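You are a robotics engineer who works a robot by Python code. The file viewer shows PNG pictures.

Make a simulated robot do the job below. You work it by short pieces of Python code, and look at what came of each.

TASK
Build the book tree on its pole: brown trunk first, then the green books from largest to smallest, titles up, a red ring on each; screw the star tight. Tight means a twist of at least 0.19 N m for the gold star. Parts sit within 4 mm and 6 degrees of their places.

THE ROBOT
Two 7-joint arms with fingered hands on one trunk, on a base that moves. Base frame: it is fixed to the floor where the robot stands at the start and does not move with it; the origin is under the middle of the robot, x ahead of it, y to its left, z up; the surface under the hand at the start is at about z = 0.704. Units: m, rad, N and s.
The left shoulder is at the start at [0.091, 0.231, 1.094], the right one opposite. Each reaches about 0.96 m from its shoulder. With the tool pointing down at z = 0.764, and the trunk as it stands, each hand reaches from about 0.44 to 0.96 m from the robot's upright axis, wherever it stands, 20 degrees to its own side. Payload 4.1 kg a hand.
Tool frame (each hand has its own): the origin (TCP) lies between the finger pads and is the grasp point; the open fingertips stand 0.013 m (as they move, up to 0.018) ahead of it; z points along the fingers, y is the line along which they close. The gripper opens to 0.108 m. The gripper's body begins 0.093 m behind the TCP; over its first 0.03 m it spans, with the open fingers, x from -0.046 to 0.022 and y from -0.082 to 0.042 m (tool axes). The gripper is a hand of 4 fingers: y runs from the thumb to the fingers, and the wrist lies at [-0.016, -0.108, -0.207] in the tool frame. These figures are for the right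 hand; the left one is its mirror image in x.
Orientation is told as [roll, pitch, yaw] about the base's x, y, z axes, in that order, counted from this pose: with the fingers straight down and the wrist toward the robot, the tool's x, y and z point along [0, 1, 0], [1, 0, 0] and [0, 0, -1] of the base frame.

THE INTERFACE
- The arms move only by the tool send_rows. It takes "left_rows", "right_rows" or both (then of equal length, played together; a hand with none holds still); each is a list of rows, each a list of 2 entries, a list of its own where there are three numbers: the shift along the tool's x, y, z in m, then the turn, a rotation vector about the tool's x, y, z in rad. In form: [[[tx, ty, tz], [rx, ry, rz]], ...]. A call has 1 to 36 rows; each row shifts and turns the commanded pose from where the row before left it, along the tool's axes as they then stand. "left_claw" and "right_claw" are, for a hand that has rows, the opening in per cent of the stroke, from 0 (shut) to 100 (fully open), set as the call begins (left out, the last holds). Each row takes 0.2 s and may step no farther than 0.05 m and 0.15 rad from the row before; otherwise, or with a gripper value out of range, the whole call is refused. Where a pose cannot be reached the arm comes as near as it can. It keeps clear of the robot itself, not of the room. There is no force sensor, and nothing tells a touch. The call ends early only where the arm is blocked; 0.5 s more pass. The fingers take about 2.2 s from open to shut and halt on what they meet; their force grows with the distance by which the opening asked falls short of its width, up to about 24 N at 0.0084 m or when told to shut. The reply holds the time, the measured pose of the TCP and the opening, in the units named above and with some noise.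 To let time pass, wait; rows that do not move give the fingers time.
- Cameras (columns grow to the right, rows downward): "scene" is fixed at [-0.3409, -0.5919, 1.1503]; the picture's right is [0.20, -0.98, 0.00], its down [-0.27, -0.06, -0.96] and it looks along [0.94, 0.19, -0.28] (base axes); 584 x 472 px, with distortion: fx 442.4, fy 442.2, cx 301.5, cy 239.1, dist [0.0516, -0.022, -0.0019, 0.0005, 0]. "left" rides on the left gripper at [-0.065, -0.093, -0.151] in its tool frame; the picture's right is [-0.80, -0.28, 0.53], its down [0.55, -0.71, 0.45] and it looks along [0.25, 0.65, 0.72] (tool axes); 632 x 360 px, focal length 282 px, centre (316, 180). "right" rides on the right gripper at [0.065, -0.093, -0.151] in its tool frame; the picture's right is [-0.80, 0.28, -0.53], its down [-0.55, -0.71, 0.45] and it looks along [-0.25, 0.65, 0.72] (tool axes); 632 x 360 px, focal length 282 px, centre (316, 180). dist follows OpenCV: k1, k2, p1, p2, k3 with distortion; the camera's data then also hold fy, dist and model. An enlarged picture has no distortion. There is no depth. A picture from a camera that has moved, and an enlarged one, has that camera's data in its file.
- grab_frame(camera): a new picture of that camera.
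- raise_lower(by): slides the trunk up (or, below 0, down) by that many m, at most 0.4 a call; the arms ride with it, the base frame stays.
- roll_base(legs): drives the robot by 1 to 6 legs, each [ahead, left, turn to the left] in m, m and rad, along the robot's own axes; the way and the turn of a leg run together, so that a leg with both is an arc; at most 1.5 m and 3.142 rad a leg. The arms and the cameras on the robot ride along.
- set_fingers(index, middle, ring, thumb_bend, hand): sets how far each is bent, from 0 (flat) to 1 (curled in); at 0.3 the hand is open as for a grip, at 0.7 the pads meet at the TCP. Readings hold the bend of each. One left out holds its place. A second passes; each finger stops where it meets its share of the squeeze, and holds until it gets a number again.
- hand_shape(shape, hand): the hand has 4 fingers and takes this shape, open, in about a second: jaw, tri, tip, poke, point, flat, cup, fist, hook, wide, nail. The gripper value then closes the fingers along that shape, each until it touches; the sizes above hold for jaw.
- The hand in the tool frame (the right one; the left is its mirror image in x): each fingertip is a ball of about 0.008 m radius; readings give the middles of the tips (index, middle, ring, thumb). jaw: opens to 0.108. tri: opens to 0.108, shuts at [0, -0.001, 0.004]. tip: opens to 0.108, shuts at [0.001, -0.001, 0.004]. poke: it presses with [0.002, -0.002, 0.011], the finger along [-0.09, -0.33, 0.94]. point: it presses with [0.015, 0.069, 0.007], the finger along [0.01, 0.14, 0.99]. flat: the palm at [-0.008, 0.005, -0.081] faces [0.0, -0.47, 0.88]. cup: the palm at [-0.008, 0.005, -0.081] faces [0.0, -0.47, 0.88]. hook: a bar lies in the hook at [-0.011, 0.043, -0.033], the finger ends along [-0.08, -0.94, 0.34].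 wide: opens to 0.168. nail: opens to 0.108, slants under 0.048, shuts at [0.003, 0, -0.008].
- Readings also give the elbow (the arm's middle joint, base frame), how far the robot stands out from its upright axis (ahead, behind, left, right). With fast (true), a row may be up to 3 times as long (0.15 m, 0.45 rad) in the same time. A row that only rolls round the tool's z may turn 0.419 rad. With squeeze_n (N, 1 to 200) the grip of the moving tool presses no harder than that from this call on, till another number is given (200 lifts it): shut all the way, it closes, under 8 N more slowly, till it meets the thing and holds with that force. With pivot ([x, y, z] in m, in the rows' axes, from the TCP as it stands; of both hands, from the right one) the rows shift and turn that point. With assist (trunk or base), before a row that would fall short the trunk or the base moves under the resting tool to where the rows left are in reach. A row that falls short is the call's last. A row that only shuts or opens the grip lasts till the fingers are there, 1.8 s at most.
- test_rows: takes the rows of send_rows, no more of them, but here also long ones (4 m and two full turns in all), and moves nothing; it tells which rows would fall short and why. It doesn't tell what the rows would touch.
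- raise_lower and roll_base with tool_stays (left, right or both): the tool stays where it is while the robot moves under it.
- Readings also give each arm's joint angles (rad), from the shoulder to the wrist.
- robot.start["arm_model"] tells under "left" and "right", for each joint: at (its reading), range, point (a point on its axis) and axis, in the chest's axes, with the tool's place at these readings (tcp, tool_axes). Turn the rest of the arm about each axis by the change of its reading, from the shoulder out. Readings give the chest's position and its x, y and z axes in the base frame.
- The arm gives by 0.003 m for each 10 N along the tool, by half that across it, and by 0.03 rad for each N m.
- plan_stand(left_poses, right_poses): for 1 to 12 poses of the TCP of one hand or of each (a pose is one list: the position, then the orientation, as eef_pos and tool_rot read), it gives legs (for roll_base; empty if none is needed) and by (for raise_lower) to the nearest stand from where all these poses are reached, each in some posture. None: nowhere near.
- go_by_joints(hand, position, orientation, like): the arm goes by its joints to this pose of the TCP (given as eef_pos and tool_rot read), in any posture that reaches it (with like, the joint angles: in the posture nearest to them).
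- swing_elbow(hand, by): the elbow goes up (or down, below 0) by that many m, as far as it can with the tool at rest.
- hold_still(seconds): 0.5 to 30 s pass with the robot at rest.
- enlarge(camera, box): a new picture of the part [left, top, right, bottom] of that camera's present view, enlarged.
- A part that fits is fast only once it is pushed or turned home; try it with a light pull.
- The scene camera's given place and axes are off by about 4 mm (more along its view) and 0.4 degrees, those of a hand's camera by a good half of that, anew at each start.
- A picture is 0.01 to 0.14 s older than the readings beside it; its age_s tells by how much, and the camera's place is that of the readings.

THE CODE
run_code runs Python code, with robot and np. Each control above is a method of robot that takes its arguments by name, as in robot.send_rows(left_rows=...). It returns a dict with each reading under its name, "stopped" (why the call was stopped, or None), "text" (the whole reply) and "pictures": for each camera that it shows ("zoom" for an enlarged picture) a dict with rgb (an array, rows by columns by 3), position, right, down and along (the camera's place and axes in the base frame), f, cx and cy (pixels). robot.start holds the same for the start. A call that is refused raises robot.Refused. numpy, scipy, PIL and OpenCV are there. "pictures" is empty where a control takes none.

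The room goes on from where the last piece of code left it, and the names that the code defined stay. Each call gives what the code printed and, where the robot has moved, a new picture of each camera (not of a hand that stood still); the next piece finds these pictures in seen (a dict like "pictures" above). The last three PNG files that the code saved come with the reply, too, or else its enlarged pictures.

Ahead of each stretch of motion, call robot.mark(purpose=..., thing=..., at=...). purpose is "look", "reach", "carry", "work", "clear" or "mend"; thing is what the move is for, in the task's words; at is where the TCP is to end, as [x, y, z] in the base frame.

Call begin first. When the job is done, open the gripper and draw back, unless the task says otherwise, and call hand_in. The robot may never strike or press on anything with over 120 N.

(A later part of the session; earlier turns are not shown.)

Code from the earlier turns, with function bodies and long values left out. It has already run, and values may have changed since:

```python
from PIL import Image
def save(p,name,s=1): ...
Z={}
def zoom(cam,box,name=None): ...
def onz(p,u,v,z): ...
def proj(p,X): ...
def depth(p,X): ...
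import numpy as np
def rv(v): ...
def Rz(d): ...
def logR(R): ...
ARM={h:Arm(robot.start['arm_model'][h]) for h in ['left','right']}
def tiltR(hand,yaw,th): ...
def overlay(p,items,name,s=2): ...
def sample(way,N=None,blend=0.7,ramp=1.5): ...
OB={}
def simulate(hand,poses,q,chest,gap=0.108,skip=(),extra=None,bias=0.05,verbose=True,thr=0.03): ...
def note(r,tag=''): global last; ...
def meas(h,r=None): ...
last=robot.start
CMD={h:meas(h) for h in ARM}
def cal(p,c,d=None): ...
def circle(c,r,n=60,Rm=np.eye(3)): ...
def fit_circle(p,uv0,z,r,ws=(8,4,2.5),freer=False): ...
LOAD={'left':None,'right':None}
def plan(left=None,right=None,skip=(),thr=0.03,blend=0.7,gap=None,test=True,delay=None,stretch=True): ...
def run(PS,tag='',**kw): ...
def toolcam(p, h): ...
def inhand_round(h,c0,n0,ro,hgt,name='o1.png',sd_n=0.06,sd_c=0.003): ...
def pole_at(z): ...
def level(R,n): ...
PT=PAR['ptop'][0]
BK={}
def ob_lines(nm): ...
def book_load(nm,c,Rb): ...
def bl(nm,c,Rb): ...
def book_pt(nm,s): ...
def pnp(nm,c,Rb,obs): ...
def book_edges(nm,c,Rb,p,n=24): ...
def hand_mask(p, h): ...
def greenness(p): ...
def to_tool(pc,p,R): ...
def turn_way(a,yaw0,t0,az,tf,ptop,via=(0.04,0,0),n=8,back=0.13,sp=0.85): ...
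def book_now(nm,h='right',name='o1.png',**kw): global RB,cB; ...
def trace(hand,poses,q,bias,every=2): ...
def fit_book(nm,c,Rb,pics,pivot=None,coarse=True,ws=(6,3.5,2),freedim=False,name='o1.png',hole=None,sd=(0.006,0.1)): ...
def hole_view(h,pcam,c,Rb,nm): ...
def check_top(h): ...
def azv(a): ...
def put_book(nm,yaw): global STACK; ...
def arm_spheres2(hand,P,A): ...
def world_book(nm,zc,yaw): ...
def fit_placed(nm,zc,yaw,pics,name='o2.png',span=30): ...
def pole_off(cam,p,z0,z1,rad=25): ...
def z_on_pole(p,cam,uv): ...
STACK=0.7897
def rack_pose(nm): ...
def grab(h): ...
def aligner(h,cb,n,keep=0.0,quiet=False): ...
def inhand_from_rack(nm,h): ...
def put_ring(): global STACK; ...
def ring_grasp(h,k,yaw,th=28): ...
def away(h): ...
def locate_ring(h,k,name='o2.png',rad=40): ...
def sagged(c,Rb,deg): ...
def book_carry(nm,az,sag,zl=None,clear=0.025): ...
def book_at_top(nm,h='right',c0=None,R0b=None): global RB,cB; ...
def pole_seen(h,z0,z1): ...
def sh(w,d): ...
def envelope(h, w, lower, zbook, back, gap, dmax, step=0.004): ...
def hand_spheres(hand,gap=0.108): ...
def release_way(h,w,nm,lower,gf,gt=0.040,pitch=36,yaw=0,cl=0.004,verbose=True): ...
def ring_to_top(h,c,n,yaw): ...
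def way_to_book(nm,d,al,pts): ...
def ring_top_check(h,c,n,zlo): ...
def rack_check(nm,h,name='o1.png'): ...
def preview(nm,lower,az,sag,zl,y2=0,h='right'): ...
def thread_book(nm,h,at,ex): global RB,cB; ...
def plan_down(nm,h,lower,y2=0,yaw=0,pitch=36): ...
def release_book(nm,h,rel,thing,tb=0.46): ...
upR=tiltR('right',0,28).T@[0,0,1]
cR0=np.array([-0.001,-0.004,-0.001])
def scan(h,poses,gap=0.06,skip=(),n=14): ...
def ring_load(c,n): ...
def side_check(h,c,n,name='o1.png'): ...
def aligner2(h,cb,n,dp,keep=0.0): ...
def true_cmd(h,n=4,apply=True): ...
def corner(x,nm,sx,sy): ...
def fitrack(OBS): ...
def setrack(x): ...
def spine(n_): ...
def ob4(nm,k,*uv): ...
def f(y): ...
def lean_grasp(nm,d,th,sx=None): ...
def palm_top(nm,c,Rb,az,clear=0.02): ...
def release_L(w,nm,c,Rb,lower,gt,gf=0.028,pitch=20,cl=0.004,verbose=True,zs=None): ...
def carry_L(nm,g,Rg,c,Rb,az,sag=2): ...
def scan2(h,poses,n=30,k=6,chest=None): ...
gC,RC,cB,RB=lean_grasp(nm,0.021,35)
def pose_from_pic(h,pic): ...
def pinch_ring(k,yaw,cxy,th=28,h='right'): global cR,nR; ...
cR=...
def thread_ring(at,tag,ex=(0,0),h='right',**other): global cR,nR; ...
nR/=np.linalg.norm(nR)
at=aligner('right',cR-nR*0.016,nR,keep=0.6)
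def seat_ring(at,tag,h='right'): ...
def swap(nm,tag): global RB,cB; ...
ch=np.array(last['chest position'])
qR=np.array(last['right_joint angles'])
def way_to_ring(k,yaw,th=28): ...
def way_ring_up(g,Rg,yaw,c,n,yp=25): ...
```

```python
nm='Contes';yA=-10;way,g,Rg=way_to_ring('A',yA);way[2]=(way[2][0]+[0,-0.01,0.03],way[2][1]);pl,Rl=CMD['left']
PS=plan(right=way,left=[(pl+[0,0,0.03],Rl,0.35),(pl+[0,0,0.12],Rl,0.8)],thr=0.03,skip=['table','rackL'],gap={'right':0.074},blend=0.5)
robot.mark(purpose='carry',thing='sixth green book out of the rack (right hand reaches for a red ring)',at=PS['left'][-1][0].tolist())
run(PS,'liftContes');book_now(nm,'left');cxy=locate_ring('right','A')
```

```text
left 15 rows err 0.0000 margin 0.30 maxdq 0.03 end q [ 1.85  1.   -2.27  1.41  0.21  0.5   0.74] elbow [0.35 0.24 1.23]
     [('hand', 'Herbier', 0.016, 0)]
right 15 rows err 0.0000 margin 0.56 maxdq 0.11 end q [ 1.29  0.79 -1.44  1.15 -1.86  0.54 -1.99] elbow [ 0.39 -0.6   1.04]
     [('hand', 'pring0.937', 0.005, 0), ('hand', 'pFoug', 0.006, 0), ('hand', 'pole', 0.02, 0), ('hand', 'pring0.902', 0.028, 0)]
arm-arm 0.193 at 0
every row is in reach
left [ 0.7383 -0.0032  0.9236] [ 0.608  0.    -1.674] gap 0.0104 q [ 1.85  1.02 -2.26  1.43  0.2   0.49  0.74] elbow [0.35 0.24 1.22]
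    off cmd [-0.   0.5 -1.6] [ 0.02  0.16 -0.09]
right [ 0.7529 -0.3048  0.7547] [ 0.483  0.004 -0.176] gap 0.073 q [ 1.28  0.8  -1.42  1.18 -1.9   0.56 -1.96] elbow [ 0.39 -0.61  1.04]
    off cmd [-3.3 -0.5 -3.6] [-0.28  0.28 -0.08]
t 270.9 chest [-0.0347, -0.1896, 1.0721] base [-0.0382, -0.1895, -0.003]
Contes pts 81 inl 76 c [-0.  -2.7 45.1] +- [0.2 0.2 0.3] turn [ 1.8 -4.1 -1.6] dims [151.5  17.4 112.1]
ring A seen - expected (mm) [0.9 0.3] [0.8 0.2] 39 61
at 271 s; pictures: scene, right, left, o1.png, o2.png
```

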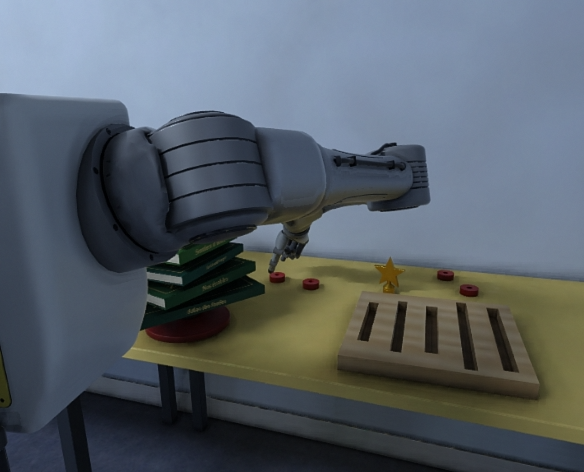

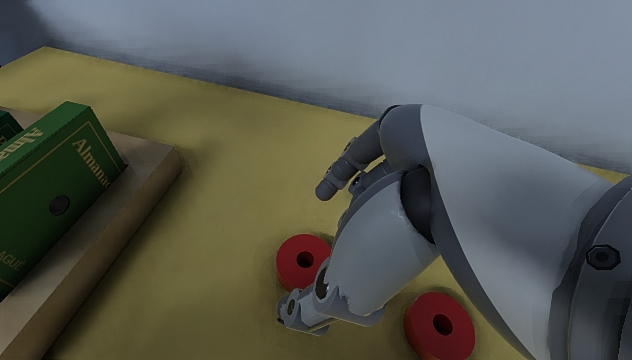

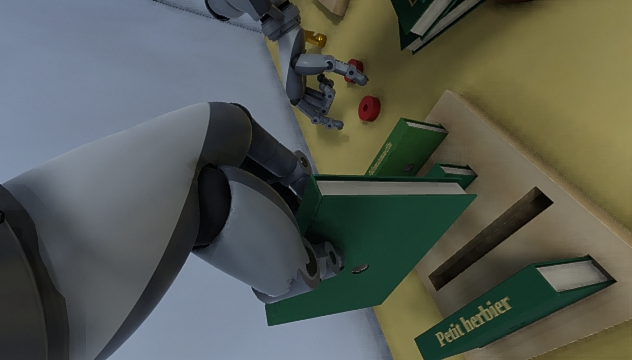

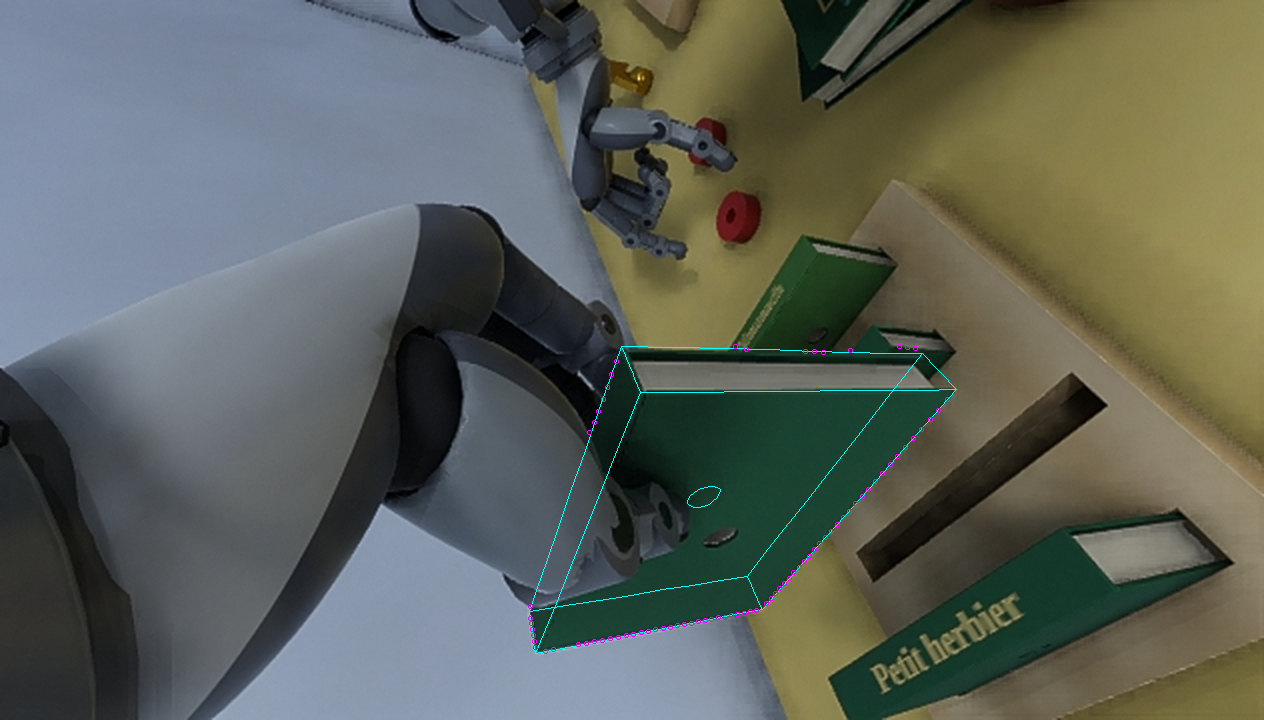

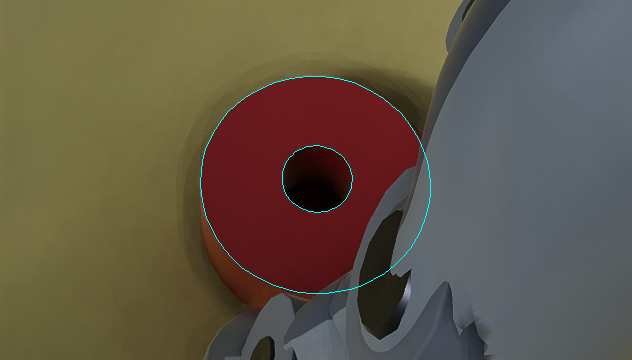

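```python
robot.mark(purpose='reach',thing='red ring',at=g.tolist())
pinch_ring('A',yA,cxy)
def carry_L2(nm,az,sag=2,clear=0.02):
    cE,RE=sagged(cB,RB,-sag);pt,Rf=palm_top(nm,cE,RE,az,clear);p0,Rg=CMD['left'];back=-Rf[:,2]*[1,1,0];r=logR(Rg.T@Rf)
    return [(np.r_[(p0*0.6+pt*0.4)[:2]+[0.01,0.06],1.07],Rg@rv(r*0.55)),(pt+back*0.06+[0.025,0,0.02],Rf,0.9),(pt+[0,0,0.008],Rf,0.6),(pt,Rf,0.15)],cE,RE
wayL,cE,RE=carry_L2(nm,-95);p0,R_=CMD['right']
WAIT_R=(np.array([0.51,-0.37,1.13]),level(tiltR('right',25,28),nR))
wayR=[(p0+[0,0,0.04],R_,0.45),(np.r_[(p0*0.75+WAIT_R[0]*0.25)[:2],0.90],level(tiltR('right',5,28),nR)),WAIT_R+(0.8,)]
PS=plan(left=wayL,right=wayR,thr=0.06,skip=['table'])
Q=trace('left',PS['left'],np.array(last['left_joint angles']),0.002);print(np.round(Q[::2],2),[round(ARM['left'].fk(q,ch)[2][3][2],2) for q in Q])
```

```text
right 6 rows err 0.0000 margin 0.98 maxdq 0.02 end q [ 1.23  0.75 -1.43  1.1  -1.89  0.49 -2.01] elbow [ 0.39 -0.59  1.02]
     []
arm-arm 0.233 at 0
right [ 0.7565 -0.3045  0.7196] [ 0.481  0.004 -0.176] gap 0.0636 q [ 1.24  0.76 -1.43  1.12 -1.92  0.51 -1.97] elbow [ 0.39 -0.59  1.02]
    off cmd [-0.5 -0.4  1.3] [-0.39  0.3  -0.08]
t 273.3 chest [-0.0347, -0.1896, 1.0721] base [-0.0382, -0.1895, -0.003]
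ring A seen - expected (mm) [ 0.  -0.9] [ 0. -1.] 39 61
fix [ 0.8 -0.5 -0.5]
right [ 0.757  -0.3046  0.7199] [ 0.481  0.004 -0.176] gap 0.039 q [ 1.24  0.75 -1.43  1.11 -1.91  0.51 -1.99] elbow [ 0.39 -0.59  1.02]
    off cmd [-0.9 -0.   2.1] [-0.39  0.3  -0.08]
t 274.8 chest [-0.0347, -0.1896, 1.0721] base [-0.0382, -0.1895, -0.003]
[[0.0005, 0.024, 0.0049], [-0.0094, -0.0036, -0.0507], [-0.0265, -0.0071, -0.0599], [-0.0036, -0.0305, 0.0022]]
right top centre [ 1.  -2.3 -1.7] n [ 0.4671 -0.004  -0.8842] tilt from prior 0.3 deg inliers 59 40
left 19 rows err 0.0000 margin 0.32 maxdq 0.12 end q [ 1.46  1.19 -1.72  2.1   1.13  1.24  0.42] elbow [0.32 0.32 1.14]
     [('load', 'pole', 0.019, 18), ('hand', 'pole', 0.03, 18), ('load', 'Herbier', 0.051, 0)]
right 19 rows err 0.0000 margin 0.26 maxdq 0.10 end q [ 1.5   1.43 -1.04  1.73 -1.03  1.1  -2.74] elbow [ 0.24 -0.74  1.19]
     [('hand', 'ringB', 0.038, 0)]
arm-arm 0.088 at 18
every row is in reach
[[ 1.84  1.02 -2.25  1.41  0.22  0.53  0.74]
 [ 1.79  1.1  -2.16  1.4   0.31  0.76  0.73]
 [ 1.73  1.15 -2.09  1.37  0.43  0.98  0.75]
 [ 1.68  1.18 -2.02  1.38  0.55  1.17  0.78]
 [ 1.62  1.22 -1.94  1.48  0.68  1.25  0.79]
 [ 1.57  1.25 -1.86  1.66  0.82  1.28  0.74]
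 [ 1.52  1.27 -1.79  1.85  0.97  1.3   0.67]
 [ 1.48  1.25 -1.73  2.01  1.08  1.3   0.56]
 [ 1.47  1.2  -1.72  2.1   1.13  1.25  0.44]
 [ 1.46  1.19 -1.72  2.1   1.13  1.24  0.42]] [np.float64(1.22), np.float64(1.22), np.float64(1.21), np.float64(1.21), np.float64(1.2), np.float64(1.19), np.float64(1.19), np.float64(1.18), np.float64(1.18), np.float64(1.17), np.float64(1.17), np.float64(1.16), np.float64(1.16), np.float64(1.15), np.float64(1.15), np.float64(1.15), np.float64(1.14), np.float64(1.14), np.float64(1.14)]
at 275 s; pictures: scene, right, o2.png
```

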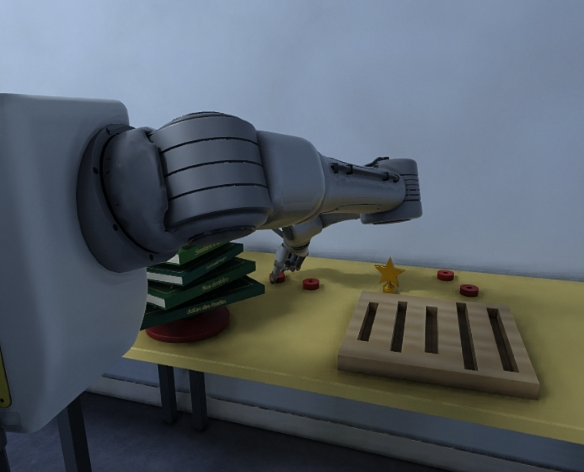

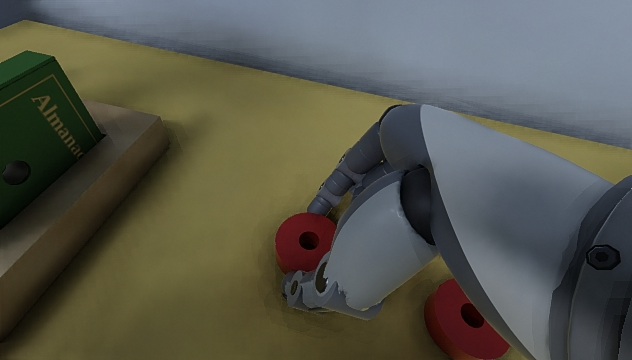

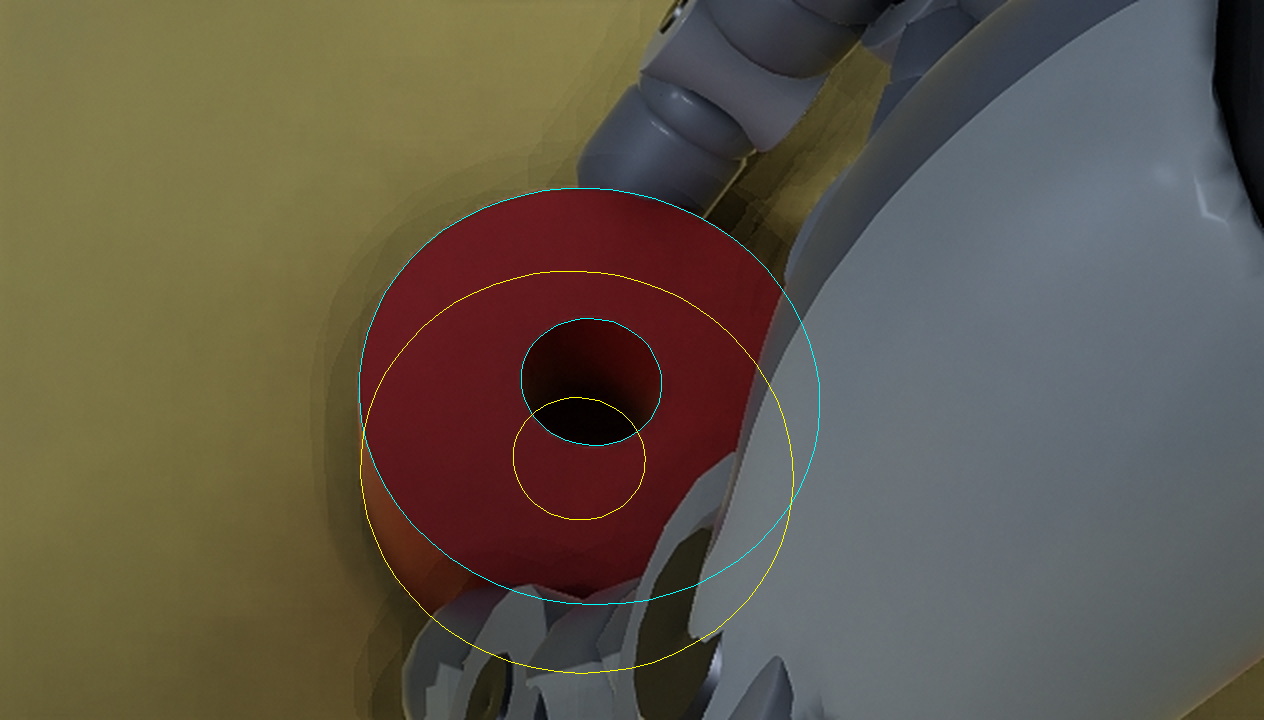

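```python
WAIT_R=(np.array([0.51,-0.37,1.13]),level(tiltR('right',15,28),nR));wayR[-1]=WAIT_R+(0.8,)
PS=plan(left=wayL,right=wayR,thr=0.03,skip=['table'],test=False)
robot.mark(purpose='carry',thing='sixth green book to the pole top, title up (right hand brings the next ring)',at=PS['left'][-1][0].tolist())
run(PS,'carryContes');cB,RB=cE,RE;book_now(nm,'left');print(last['left_fingertips'],last['right_fingertips'])
```

```text
left 19 rows err 0.0000 margin 0.32 maxdq 0.12 end q [ 1.46  1.19 -1.72  2.1   1.13  1.24  0.42] elbow [0.32 0.32 1.14]
     [('load', 'pole', 0.019, 18)]
right 19 rows err 0.0000 margin 0.50 maxdq 0.10 end q [ 1.56  1.47 -1.09  1.8  -1.15  1.06 -2.5 ] elbow [ 0.23 -0.74  1.2 ]
     []
arm-arm 0.087 at 18
left [ 0.4765 -0.131   1.1362] [ 2.806 -1.503  1.817] gap 0.0108 q [ 1.5   1.19 -1.77  2.12  1.13  1.27  0.4 ] elbow [0.32 0.32 1.15]
    off cmd [-0.3 -1.  -1. ] [ 0.32  0.23 -0.13]
right [ 0.5112 -0.3687  1.1318] [0.484 0.008 0.256] gap 0.0358 q [ 1.57  1.47 -1.09  1.81 -1.16  1.06 -2.48] elbow [ 0.23 -0.74  1.2 ]
    off cmd [1.2 1.3 1.8] [-0.17  0.19 -0.33]
t 279.2 chest [-0.0355, -0.1905, 1.0747] base [-0.0382, -0.1895, -0.003]
Contes pts 98 inl 96 c [ 0.5 -6.3 46.7] +- [0.1 0.1 0.2] turn [ 2.4 -0.5  0.3] dims [151.5  17.4 112.1]
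[[-0.0098, 0.0105, 0.004], [0.0094, 0.0131, 0.0033], [0.0275, -0.0036, -0.0707], [0.0002, -0.0137, 0.0031]] [[0.0003, 0.0214, 0.0038], [-0.0092, -0.0025, -0.0638], [-0.0264, -0.0048, -0.0715], [-0.0025, -0.0288, 0.0027]]
at 279 s; pictures: scene, right, left, o1.png
```

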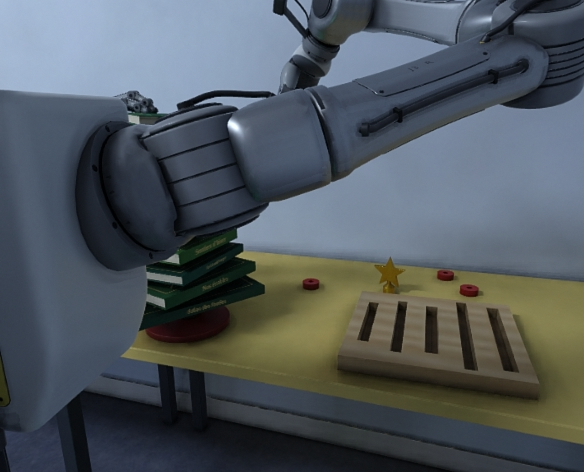

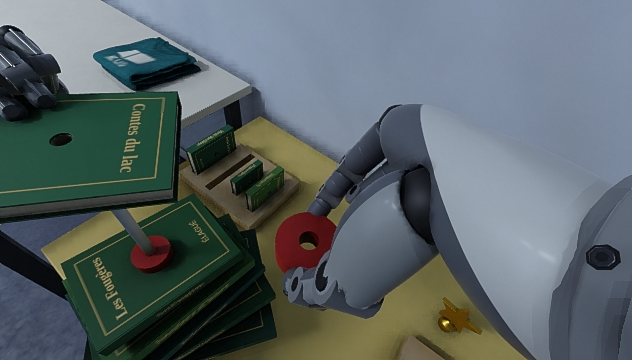

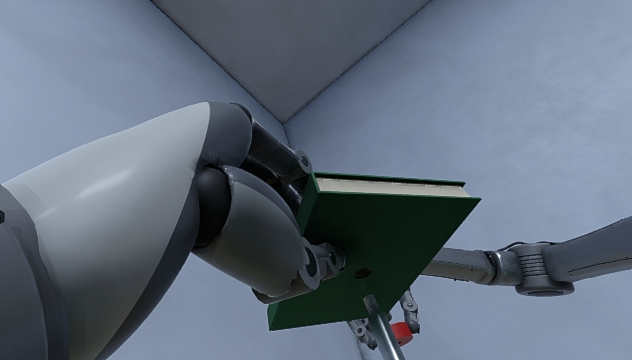

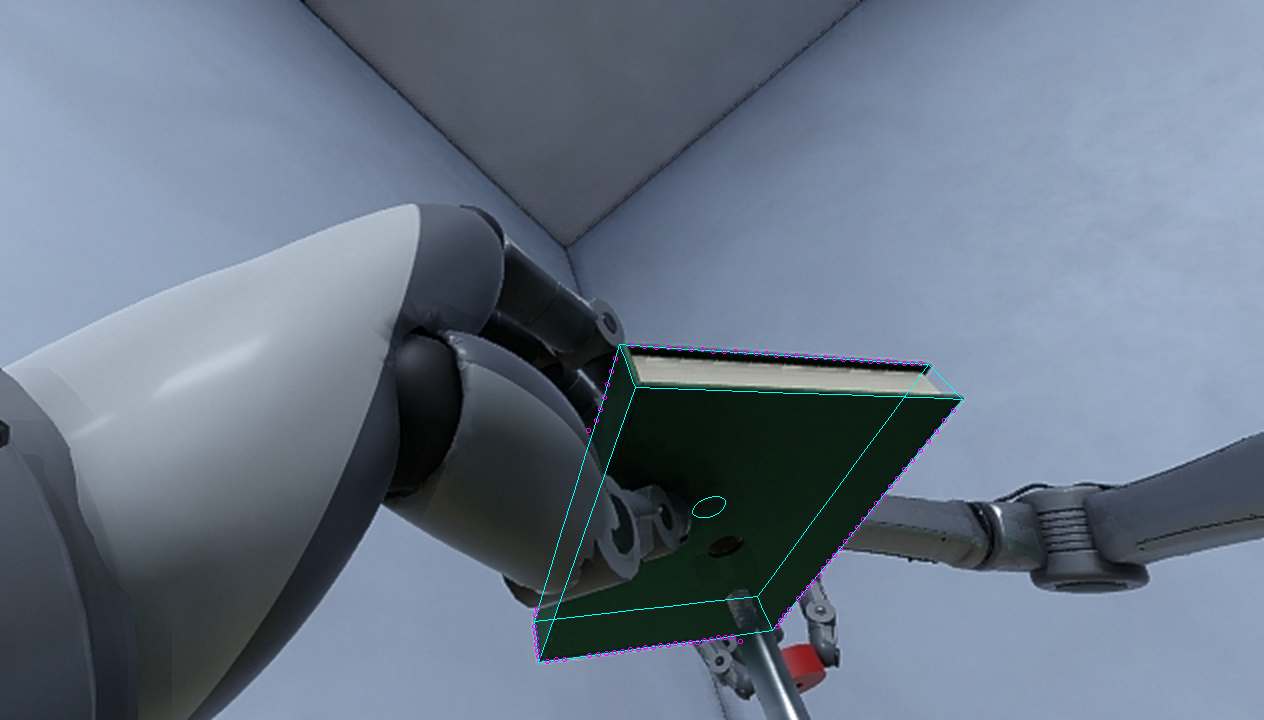

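```python
def palm_check(nm):
    b=BK[nm];pc=grab('left');p,R=meas('left');t=b['t'];F=RB[:,[2,0,1]]
    u,v=proj(pc,(p+R@(cB-RB[:,1]*t/2)+pole_at(PT))/2);zr_=zoom('left',[int(u-53),int(v-25),int(u+53),int(v+35)]);zl=cal(zr_,'left');p1,R1=pose_from_pic('left',zr_)
    W=lambda X:X@R1.T+p1
    overlay(zl,[('line',W(circle(cB-RB[:,1]*t/2,0.0072,24,F))),('line',circle(pole_at(PT),0.003),(255,255,0)),('line',circle(pole_at(PT-0.018),0.006),(255,255,0)),('line',np.array([pole_at(PT),pole_at(PT+0.022)]),(255,255,0))],'o2.png',1);i1=np.array(Image.open('o2.png'))
    pr=grab('right');u,v=proj(pr,p+R@(cB+RB[:,1]*t/2));u=int(np.clip(u,53,579));v=int(np.clip(v,30,330));zr=cal(zoom('right',[u-53,v-30,u+53,v+30]),'right')
    overlay(zr,[('line',W(circle(cB+RB[:,1]*t/2,0.0072,24,F)))],'o2.png',1);Image.fromarray(np.hstack([i1,np.array(Image.open('o2.png'))])).save('o2.png')
    print('left cam: right',np.round(zl['right'],2),'down',np.round(zl['down'],2),'px/mm %.1f'%(zl['f']/depth(zl,pole_at(PT))/1000),'| right cam: right',np.round(zr['right'],2),'down',np.round(zr['down'],2),'px/mm %.1f'%(zr['f']/depth(zr,pole_at(PT+0.03))/1000))
    for h_,z0,z1 in(('left',1.06,1.088),('right',STACK+0.01,min(STACK+0.07,1.085))):
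        try: pole_seen(h_,z0,z1)
        except Exception as e: print(h_,'pole not measured',e)
    true_cmd('left',apply=False)
    return aligner('left',cB-RB[:,1]*t/2,RB[:,1])
at=palm_check(nm)
```

```text
left cam: right [-0.84 -0.48 -0.27] down [ 0.52 -0.54 -0.66] px/mm 8.7 | right cam: right [ 0.51 -0.85  0.1 ] down [-0.62 -0.45 -0.65] px/mm 7.9
left pole offset -0.06 mm along [0.97 0.22] width 12.0
right pole offset 0.49 mm along [-0.98  0.2 ] width 11.9
left aim - CMD (mm) [-0.2 -0.  -0. ]  reading - aim [-0.1 -0.9 -1. ]
hole off axis (mm) [ 0.  -2.4] z 1.1242 tilt 2.7 deg
at 279 s; pictures: scene, o2.png
```

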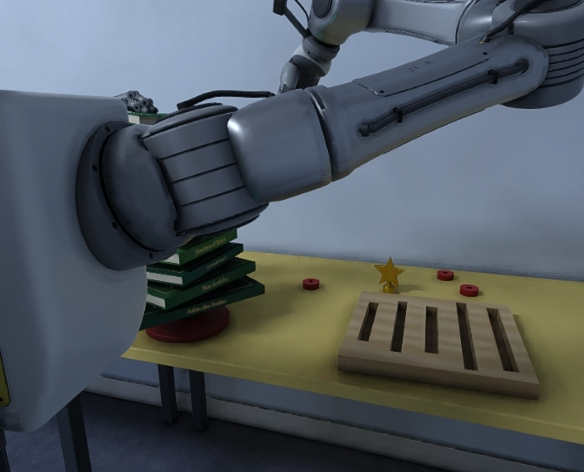

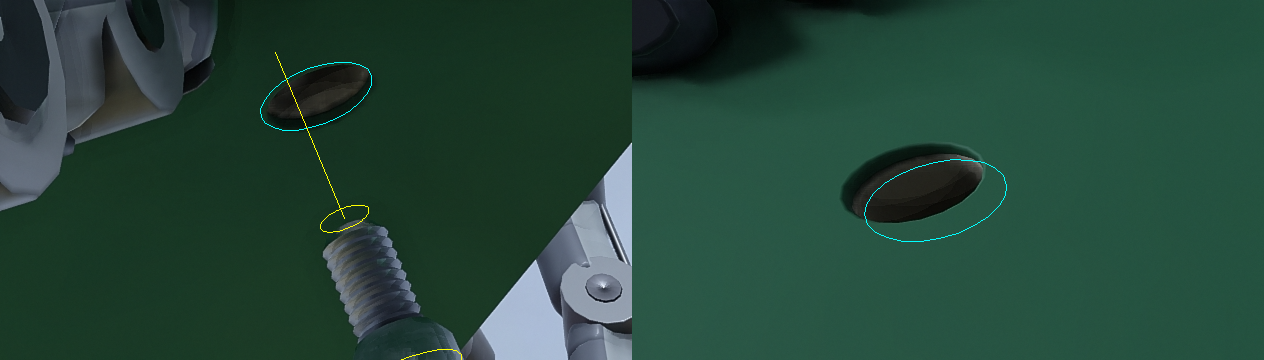

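```python
for i in range(3):
    pic=robot.grab_frame(camera='left')['pictures']['left'];p1,R1=pose_from_pic('left',pic);hb=p1+R1@(cB-RB[:,1]*BK[nm]['t']/2)
    print(np.round((p1-meas('left')[0])*1000,1),np.round(np.degrees(logR(R1@meas('left')[1].T)),2),np.round((hb-pole_at(hb[2]))*1000,1),hb[2])
z=zoom('left',[340,262,404,332]);Z['thread3']=z;zt=toolcam(z,'left');p1,R1=pose_from_pic('left',z);T_=lambda X:(X-p1)@R1
overlay(zt,[('line',circle(cB-RB[:,1]*BK[nm]['t']/2,0.0072,24,RB[:,[2,0,1]])),('line',T_(circle(pole_at(PT),0.003)),(255,255,0)),('line',T_(circle(pole_at(PT-0.018),0.006)),(255,255,0))],'o2.png',3)
```

```text
[-2.3  0.4 -1.5] [-0.05 -0.05  0.13] [-2.1 -2.1  0. ] 1.1228029186215496
[-2.3  0.4 -1.5] [-0.05 -0.05  0.13] [-2.1 -2.1  0. ] 1.1228029186215496
[-2.3  0.4 -1.5] [-0.05 -0.05  0.13] [-2.1 -2.1  0. ] 1.1228029186215496
at 279 s; pictures: o2.png
```

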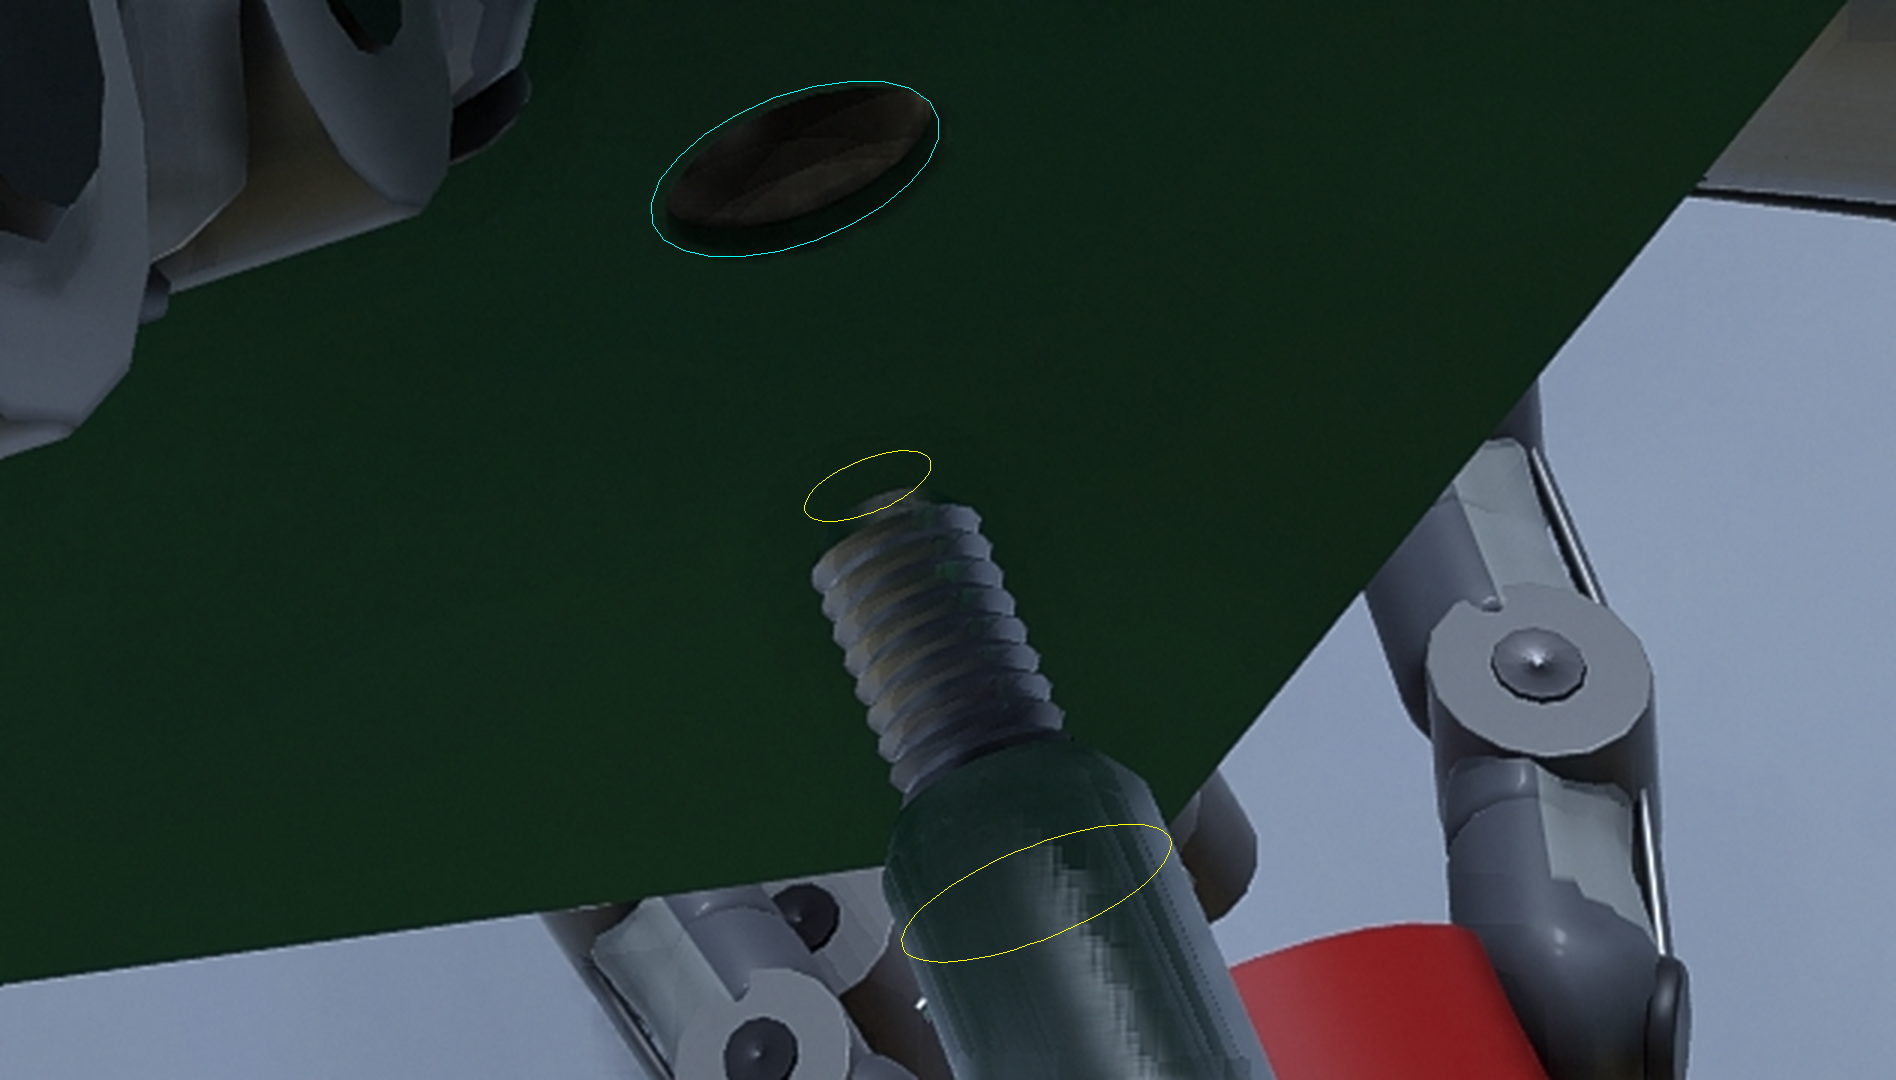

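```python
pr=grab('right');c=pole_at(STACK);u,v=proj(pr,c);pz=cal(zoom('right',[int(u-53),int(v-35),int(u+53),int(v+25)]),'right')
c1,r1,E1=fit_circle(pz,proj(pz,c),c[2],0.0219,ws=(8,4,2.5,2));print(np.round((c1-c)*1000,1),r1,len(E1))
overlay(pz,[('line',circle(c,0.0219)),('line',circle(c,0.006))],'o1.png',2)
X=onz(cal(zoom('right',[8,110,114,170]),'right'),316,180,1.14)
```

```text
[-0.1  2.3  0. ] 0.0219 44
at 279 s; pictures: o1.png
```

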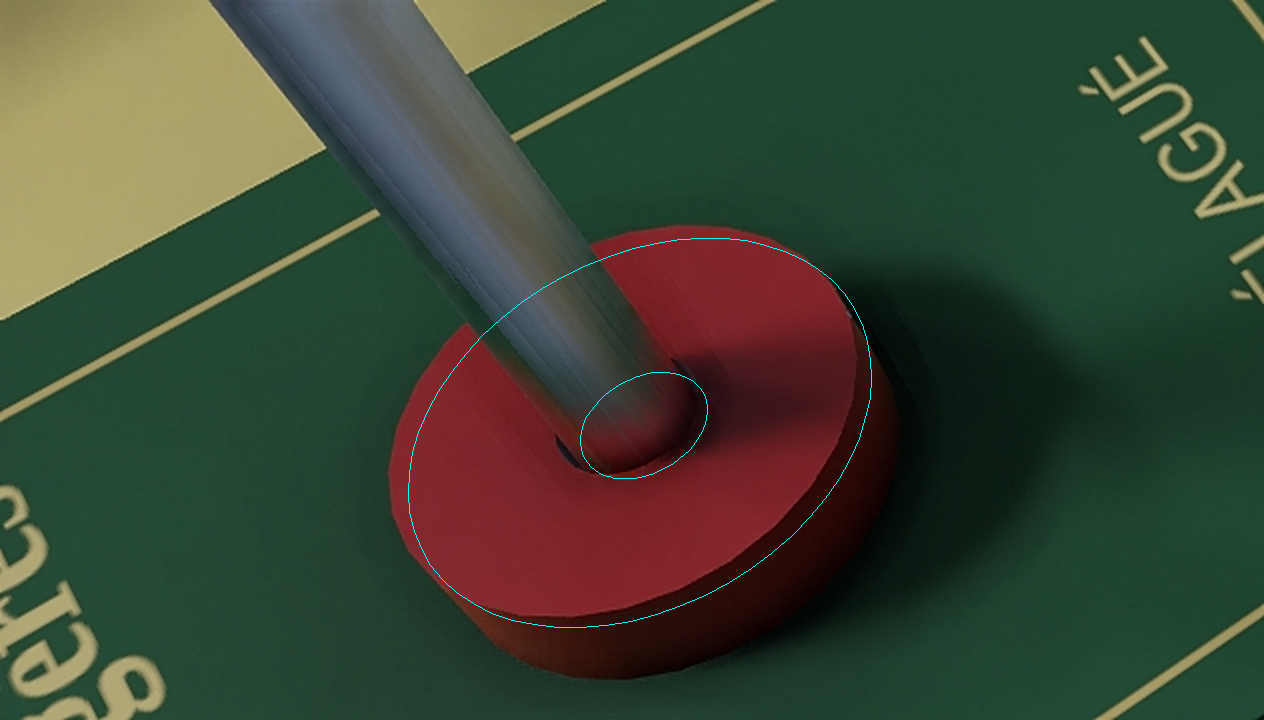

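```python
def cam_pose(h): return pose_from_pic(h,robot.grab_frame(camera=h)['pictures'][h])
def aligner3(h,cb,n,keep=0.0,k=0.75,quiet=False):
    p,R=cam_pose(h);dp=(CMD[h][0]-p)*k;dR=R.T@CMD[h][1];Rl=level(R,n);e=(p+R@cb-pole_at((p+R@cb)[2]))*[1,1,0]
    if not quiet: print('hole off axis (mm)',np.round(e[:2]*1000,1),'z %.4f'%(p+R@cb)[2],'tilt %.1f deg'%np.degrees(np.arccos(min(1,(R@n)[2]))),'CMD-pose',np.round((CMD[h][0]-p)*1000,1))
    def at(z,sp=1,yaw=0): Ry_=Rz(yaw)@Rl;return (pole_at(z)-Ry_@cb+dp+keep*e,Ry_@dR,sp)
    return at
at=aligner3('left',cB-RB[:,1]*BK[nm]['t']/2,RB[:,1]);ex=np.array([0,-0.9])
robot.mark(purpose='carry',thing='sixth green book down the pole',at=at(STACK+0.03)[0].tolist())
PS=plan(left=[sh(at(PT+0.007,0.1),ex),sh(at(PT-0.02,0.14),ex),sh(at(PT-0.045,0.3),ex)],blend=0.3,test=False,thr=0.02)
run(PS,'inContes');book_now(nm,'left',coarse=False)
def plan_down_L(nm,lower,pitch=20):
    p,R=cam_pose('left');n=R.T@[0,0,1]*0.5+RB[:,1]*0.5;n/=np.linalg.norm(n)
    at=aligner3('left',cB-RB[:,1]*BK[nm]['t']/2,n,keep=0.6);gt=-last['left_fingertips'][3][1];dp=(CMD['left'][0]-p)*0.75
    w=at(STACK+0.05);w0,rel=release_L((w[0]-dp,w[1]),nm,cB,RB,lower,gt,pitch=pitch);w0=(w0[0]+dp,w0[1]);rel=[(a+dp,b_,c_) for a,b_,c_ in rel]
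    SK=[k for k in OB if k.startswith('p') or k=='trunk'];hgt=CMD['left'][0][2]-w0[0][2]
    PS=plan(left=([(w0[0]+[0,0,0.02],w0[1],0.5)] if hgt>0.03 else [])+[(w0[0]+[0,0,0.001],w0[1],0.25)],thr=0.09,skip=SK,blend=0.4)
    q=trace('left',PS['left'],np.array(last['left_joint angles']),0.005)[-1];simulate('left',sample([w0]+rel,blend=0.3),q,np.array(last['chest position']),gap=(0.028,gt),thr=0.03)
    return PS,rel
PS,rel=plan_down_L(nm,['pFoug','pSentiers'])
```

```text
hole off axis (mm) [-2.1 -2.1] z 1.1228 tilt 2.7 deg CMD-pose [2.6 0.6 2.5]
left 12 rows err 0.0000 margin 0.41 maxdq 0.02 end q [ 1.37  1.1  -1.79  2.03  1.06  1.37  0.34] elbow [0.33 0.31 1.1 ]
     [('load', 'pole', -0.015, 8)]
arm-arm 0.084 at 0
left [ 0.4786 -0.1295  1.0751] [ 2.91  -1.451  1.717] gap 0.012 q [ 1.37  1.11 -1.8   2.04  1.05  1.37  0.33] elbow [0.33 0.31 1.1 ]
    off cmd [ 0.2 -1.1  1.1] [-0.03 -0.16  0.08]
t 282.9 chest [-0.0369, -0.1901, 1.0751] base [-0.0382, -0.1895, -0.003]
Contes pts 99 inl 97 c [ 1.6 -6.4 46.5] +- [0.1 0.1 0.2] turn [-0.3  1.1 -1.2] dims [151.5  17.4 112.1]
hole off axis (mm) [2.7 0.1] z 1.0629 tilt 0.5 deg CMD-pose [ 0.2 -0.5  1.4]
underside above ring (mm) [32, 22, 18, 10, 1, -1, -1] pole room [28, 32, 34, 36, 50, 58, 82] grip depth 0.030
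left 7 rows err 0.0000 margin 0.49 maxdq 0.03 end q [ 1.26  1.   -1.85  1.9   0.95  1.45  0.29] elbow [0.34 0.29 1.05]
     [('arm', 'white', 0.089, 6)]
arm-arm 0.100 at 0
every row is in reach
left 11 rows err 0.0000 margin 0.57 maxdq 0.04 end q [ 1.35  1.18 -1.97  1.87  0.78  1.32  0.47] elbow [0.31 0.33 1.1 ]
     [('hand', 'pFoug', 0.005, 3), ('hand', 'pring0.937', 0.021, 1), ('hand', 'pole', 0.028, 0), ('hand', 'pSentiers', 0.03, 0)]
at 283 s; pictures: scene, left, o1.png
```

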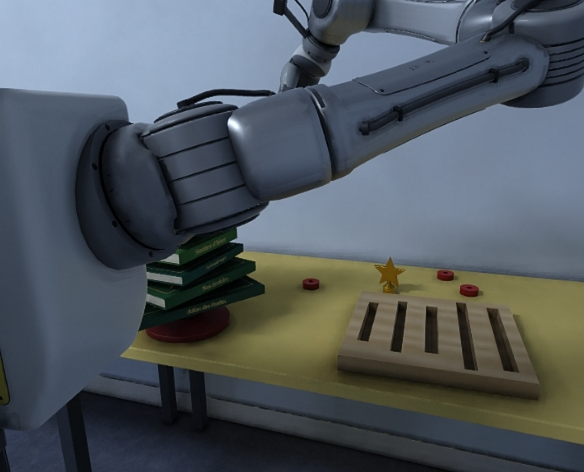

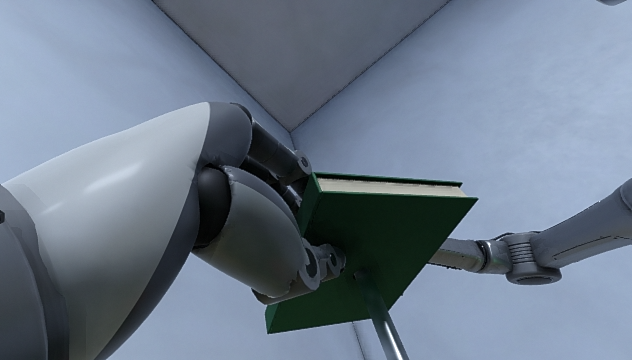

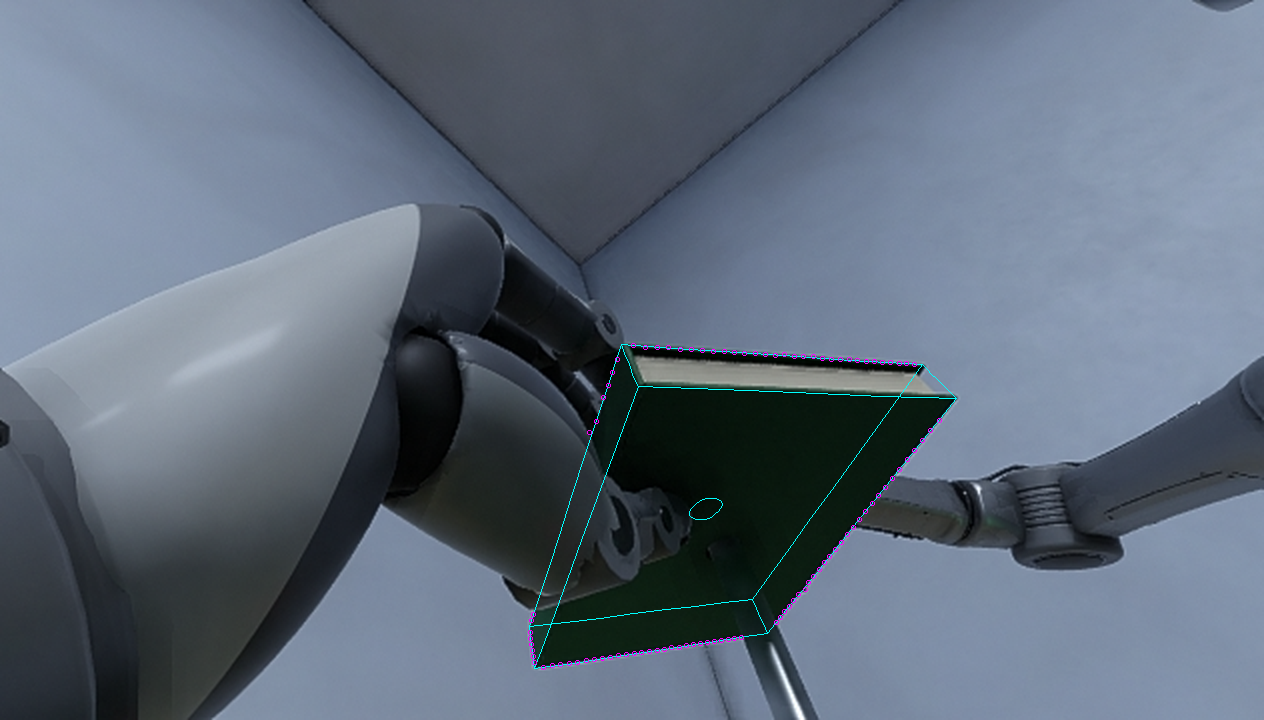

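```python
run(PS,'downContes');book_now(nm,'left',coarse=False);_=aligner3('left',cB-RB[:,1]*BK[nm]['t']/2,RB[:,1]);print(STACK)
p,R=cam_pose('left');Rw=R@RB;y0=np.degrees(np.arctan2(Rw[1,0],Rw[0,0]));print(y0)
save(zoom('right',[20,130,260,320]),'o2.png',2)
```

```text
left [ 0.4769 -0.1287  0.9922] [ 2.842 -1.454  1.783] gap 0.0121 q [ 1.25  1.02 -1.85  1.92  0.95  1.45  0.28] elbow [0.34 0.29 1.05]
    off cmd [-0.4 -0.4 -0.5] [ 0.   -0.08 -0.01]
t 284.8 chest [-0.0351, -0.1909, 1.0738] base [-0.0382, -0.1895, -0.003]
Contes pts 56 inl 50 c [ 2.1 -6.9 45.6] +- [1.1 1.6 2. ] turn [-0.3  0.8 -0.2] dims [151.5  17.4 112.1]
hole off axis (mm) [1.7 1.5] z 0.9802 tilt 1.1 deg CMD-pose [ 0.8 -1.2  2. ]
0.9532560956905854
137.6861513786428
at 285 s; pictures: scene, left, o1.png, o2.png
```

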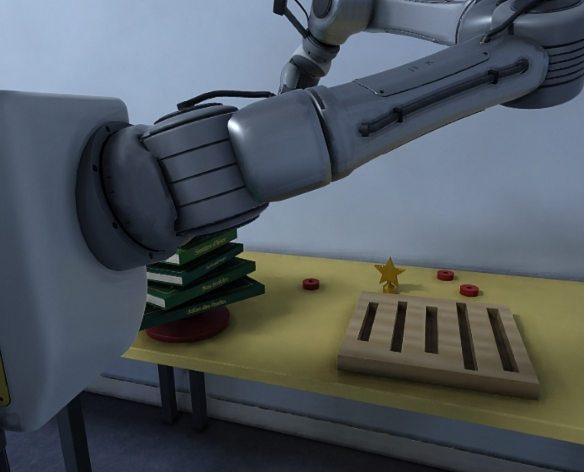

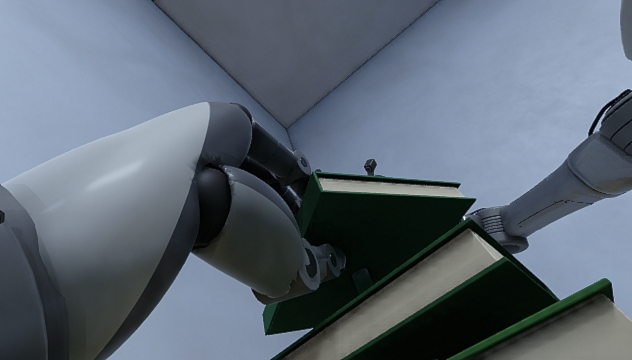

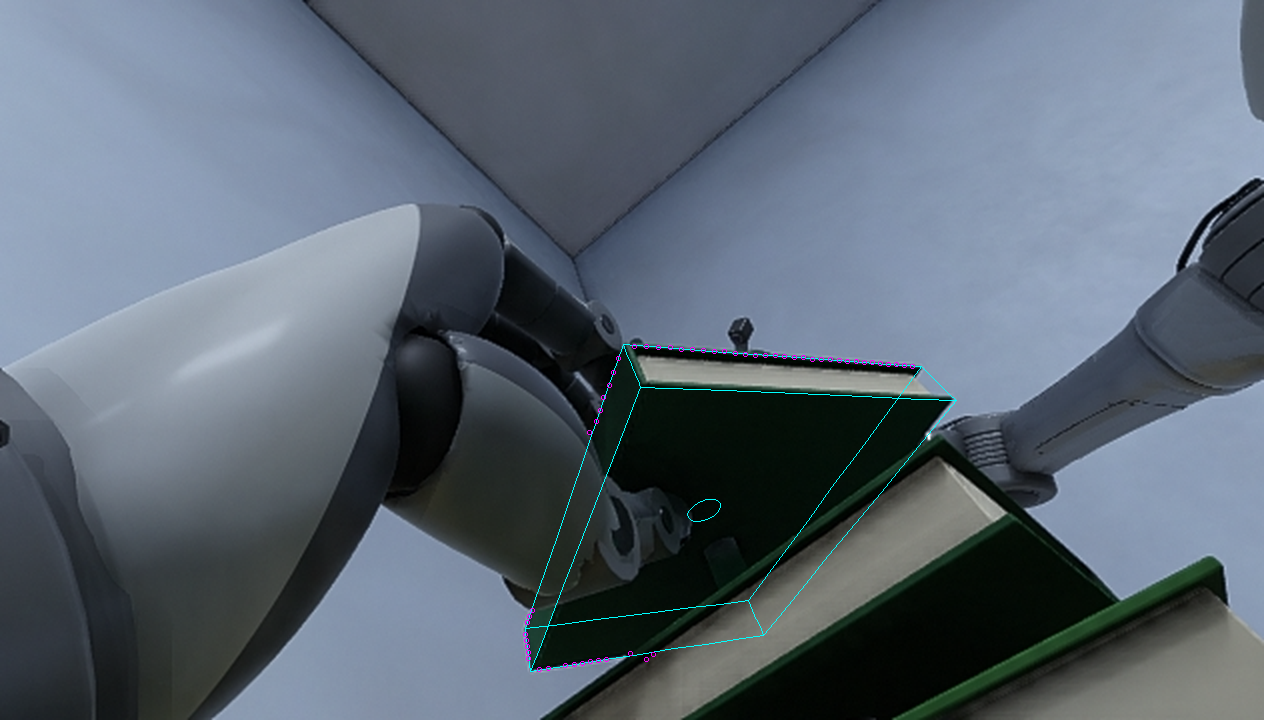

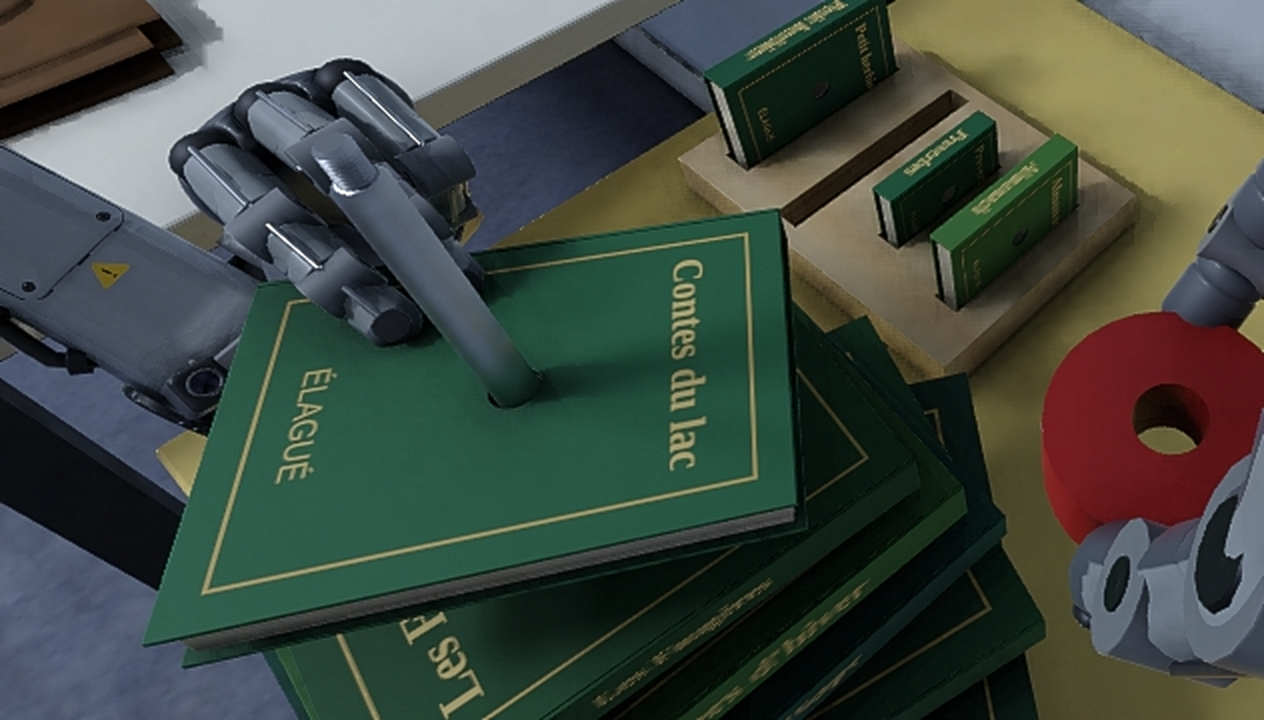

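```python
def release_left(nm,rel,thing,bend=0.54):
    robot.mark(purpose='clear',thing=thing,at=rel[-1][0].tolist())
    note(robot.set_fingers(index=bend,middle=bend,hand='left'),'rel'+nm);LOAD['left']=None;print(last['left_fingertips'])
    PS=plan(left=rel,thr=0.003,blend=0.3,gap={'left':(0.028,-last['left_fingertips'][3][1])},test=False);run(PS,'wd'+nm)
release_left(nm,rel,'sixth green book')
y,_=fit_placed(nm,STACK+BK[nm]['t']/2,y0,[grab('left'),grab('right')])
```

```text
[[-0.0086, 0.0301, 0.0022], [0.0103, 0.0292, 0.0027], [0.0275, -0.0036, -0.0707], [0.0003, -0.016, 0.0024]]
left 11 rows err 0.0000 margin 0.57 maxdq 0.04 end q [ 1.36  1.18 -1.99  1.88  0.78  1.32  0.46] elbow [0.31 0.33 1.1 ]
     []
arm-arm 0.235 at 0
left [ 0.4824 -0.069   0.9615] [ 0.128 -1.328 -1.785] gap 0.0298 q [ 1.39  1.19 -2.02  1.89  0.79  1.33  0.44] elbow [0.3  0.33 1.11]
    off cmd [-0.1  0.6  2.1] [0.2  0.08 0.4 ]
t 288.8 chest [-0.0364, -0.1915, 1.0708] base [-0.0382, -0.1895, -0.003]
Contes pts 148 inl 112 c [ 473.  -170.3  961.7] +- [0.2 0.3 0.2] turn [ 0.6 -0.   0.1] dims [151.5  17.4 112.1]
yaw 139.8 tilt 0.6  z off -0.3 mm
at 289 s; pictures: scene, left, o2.png
```

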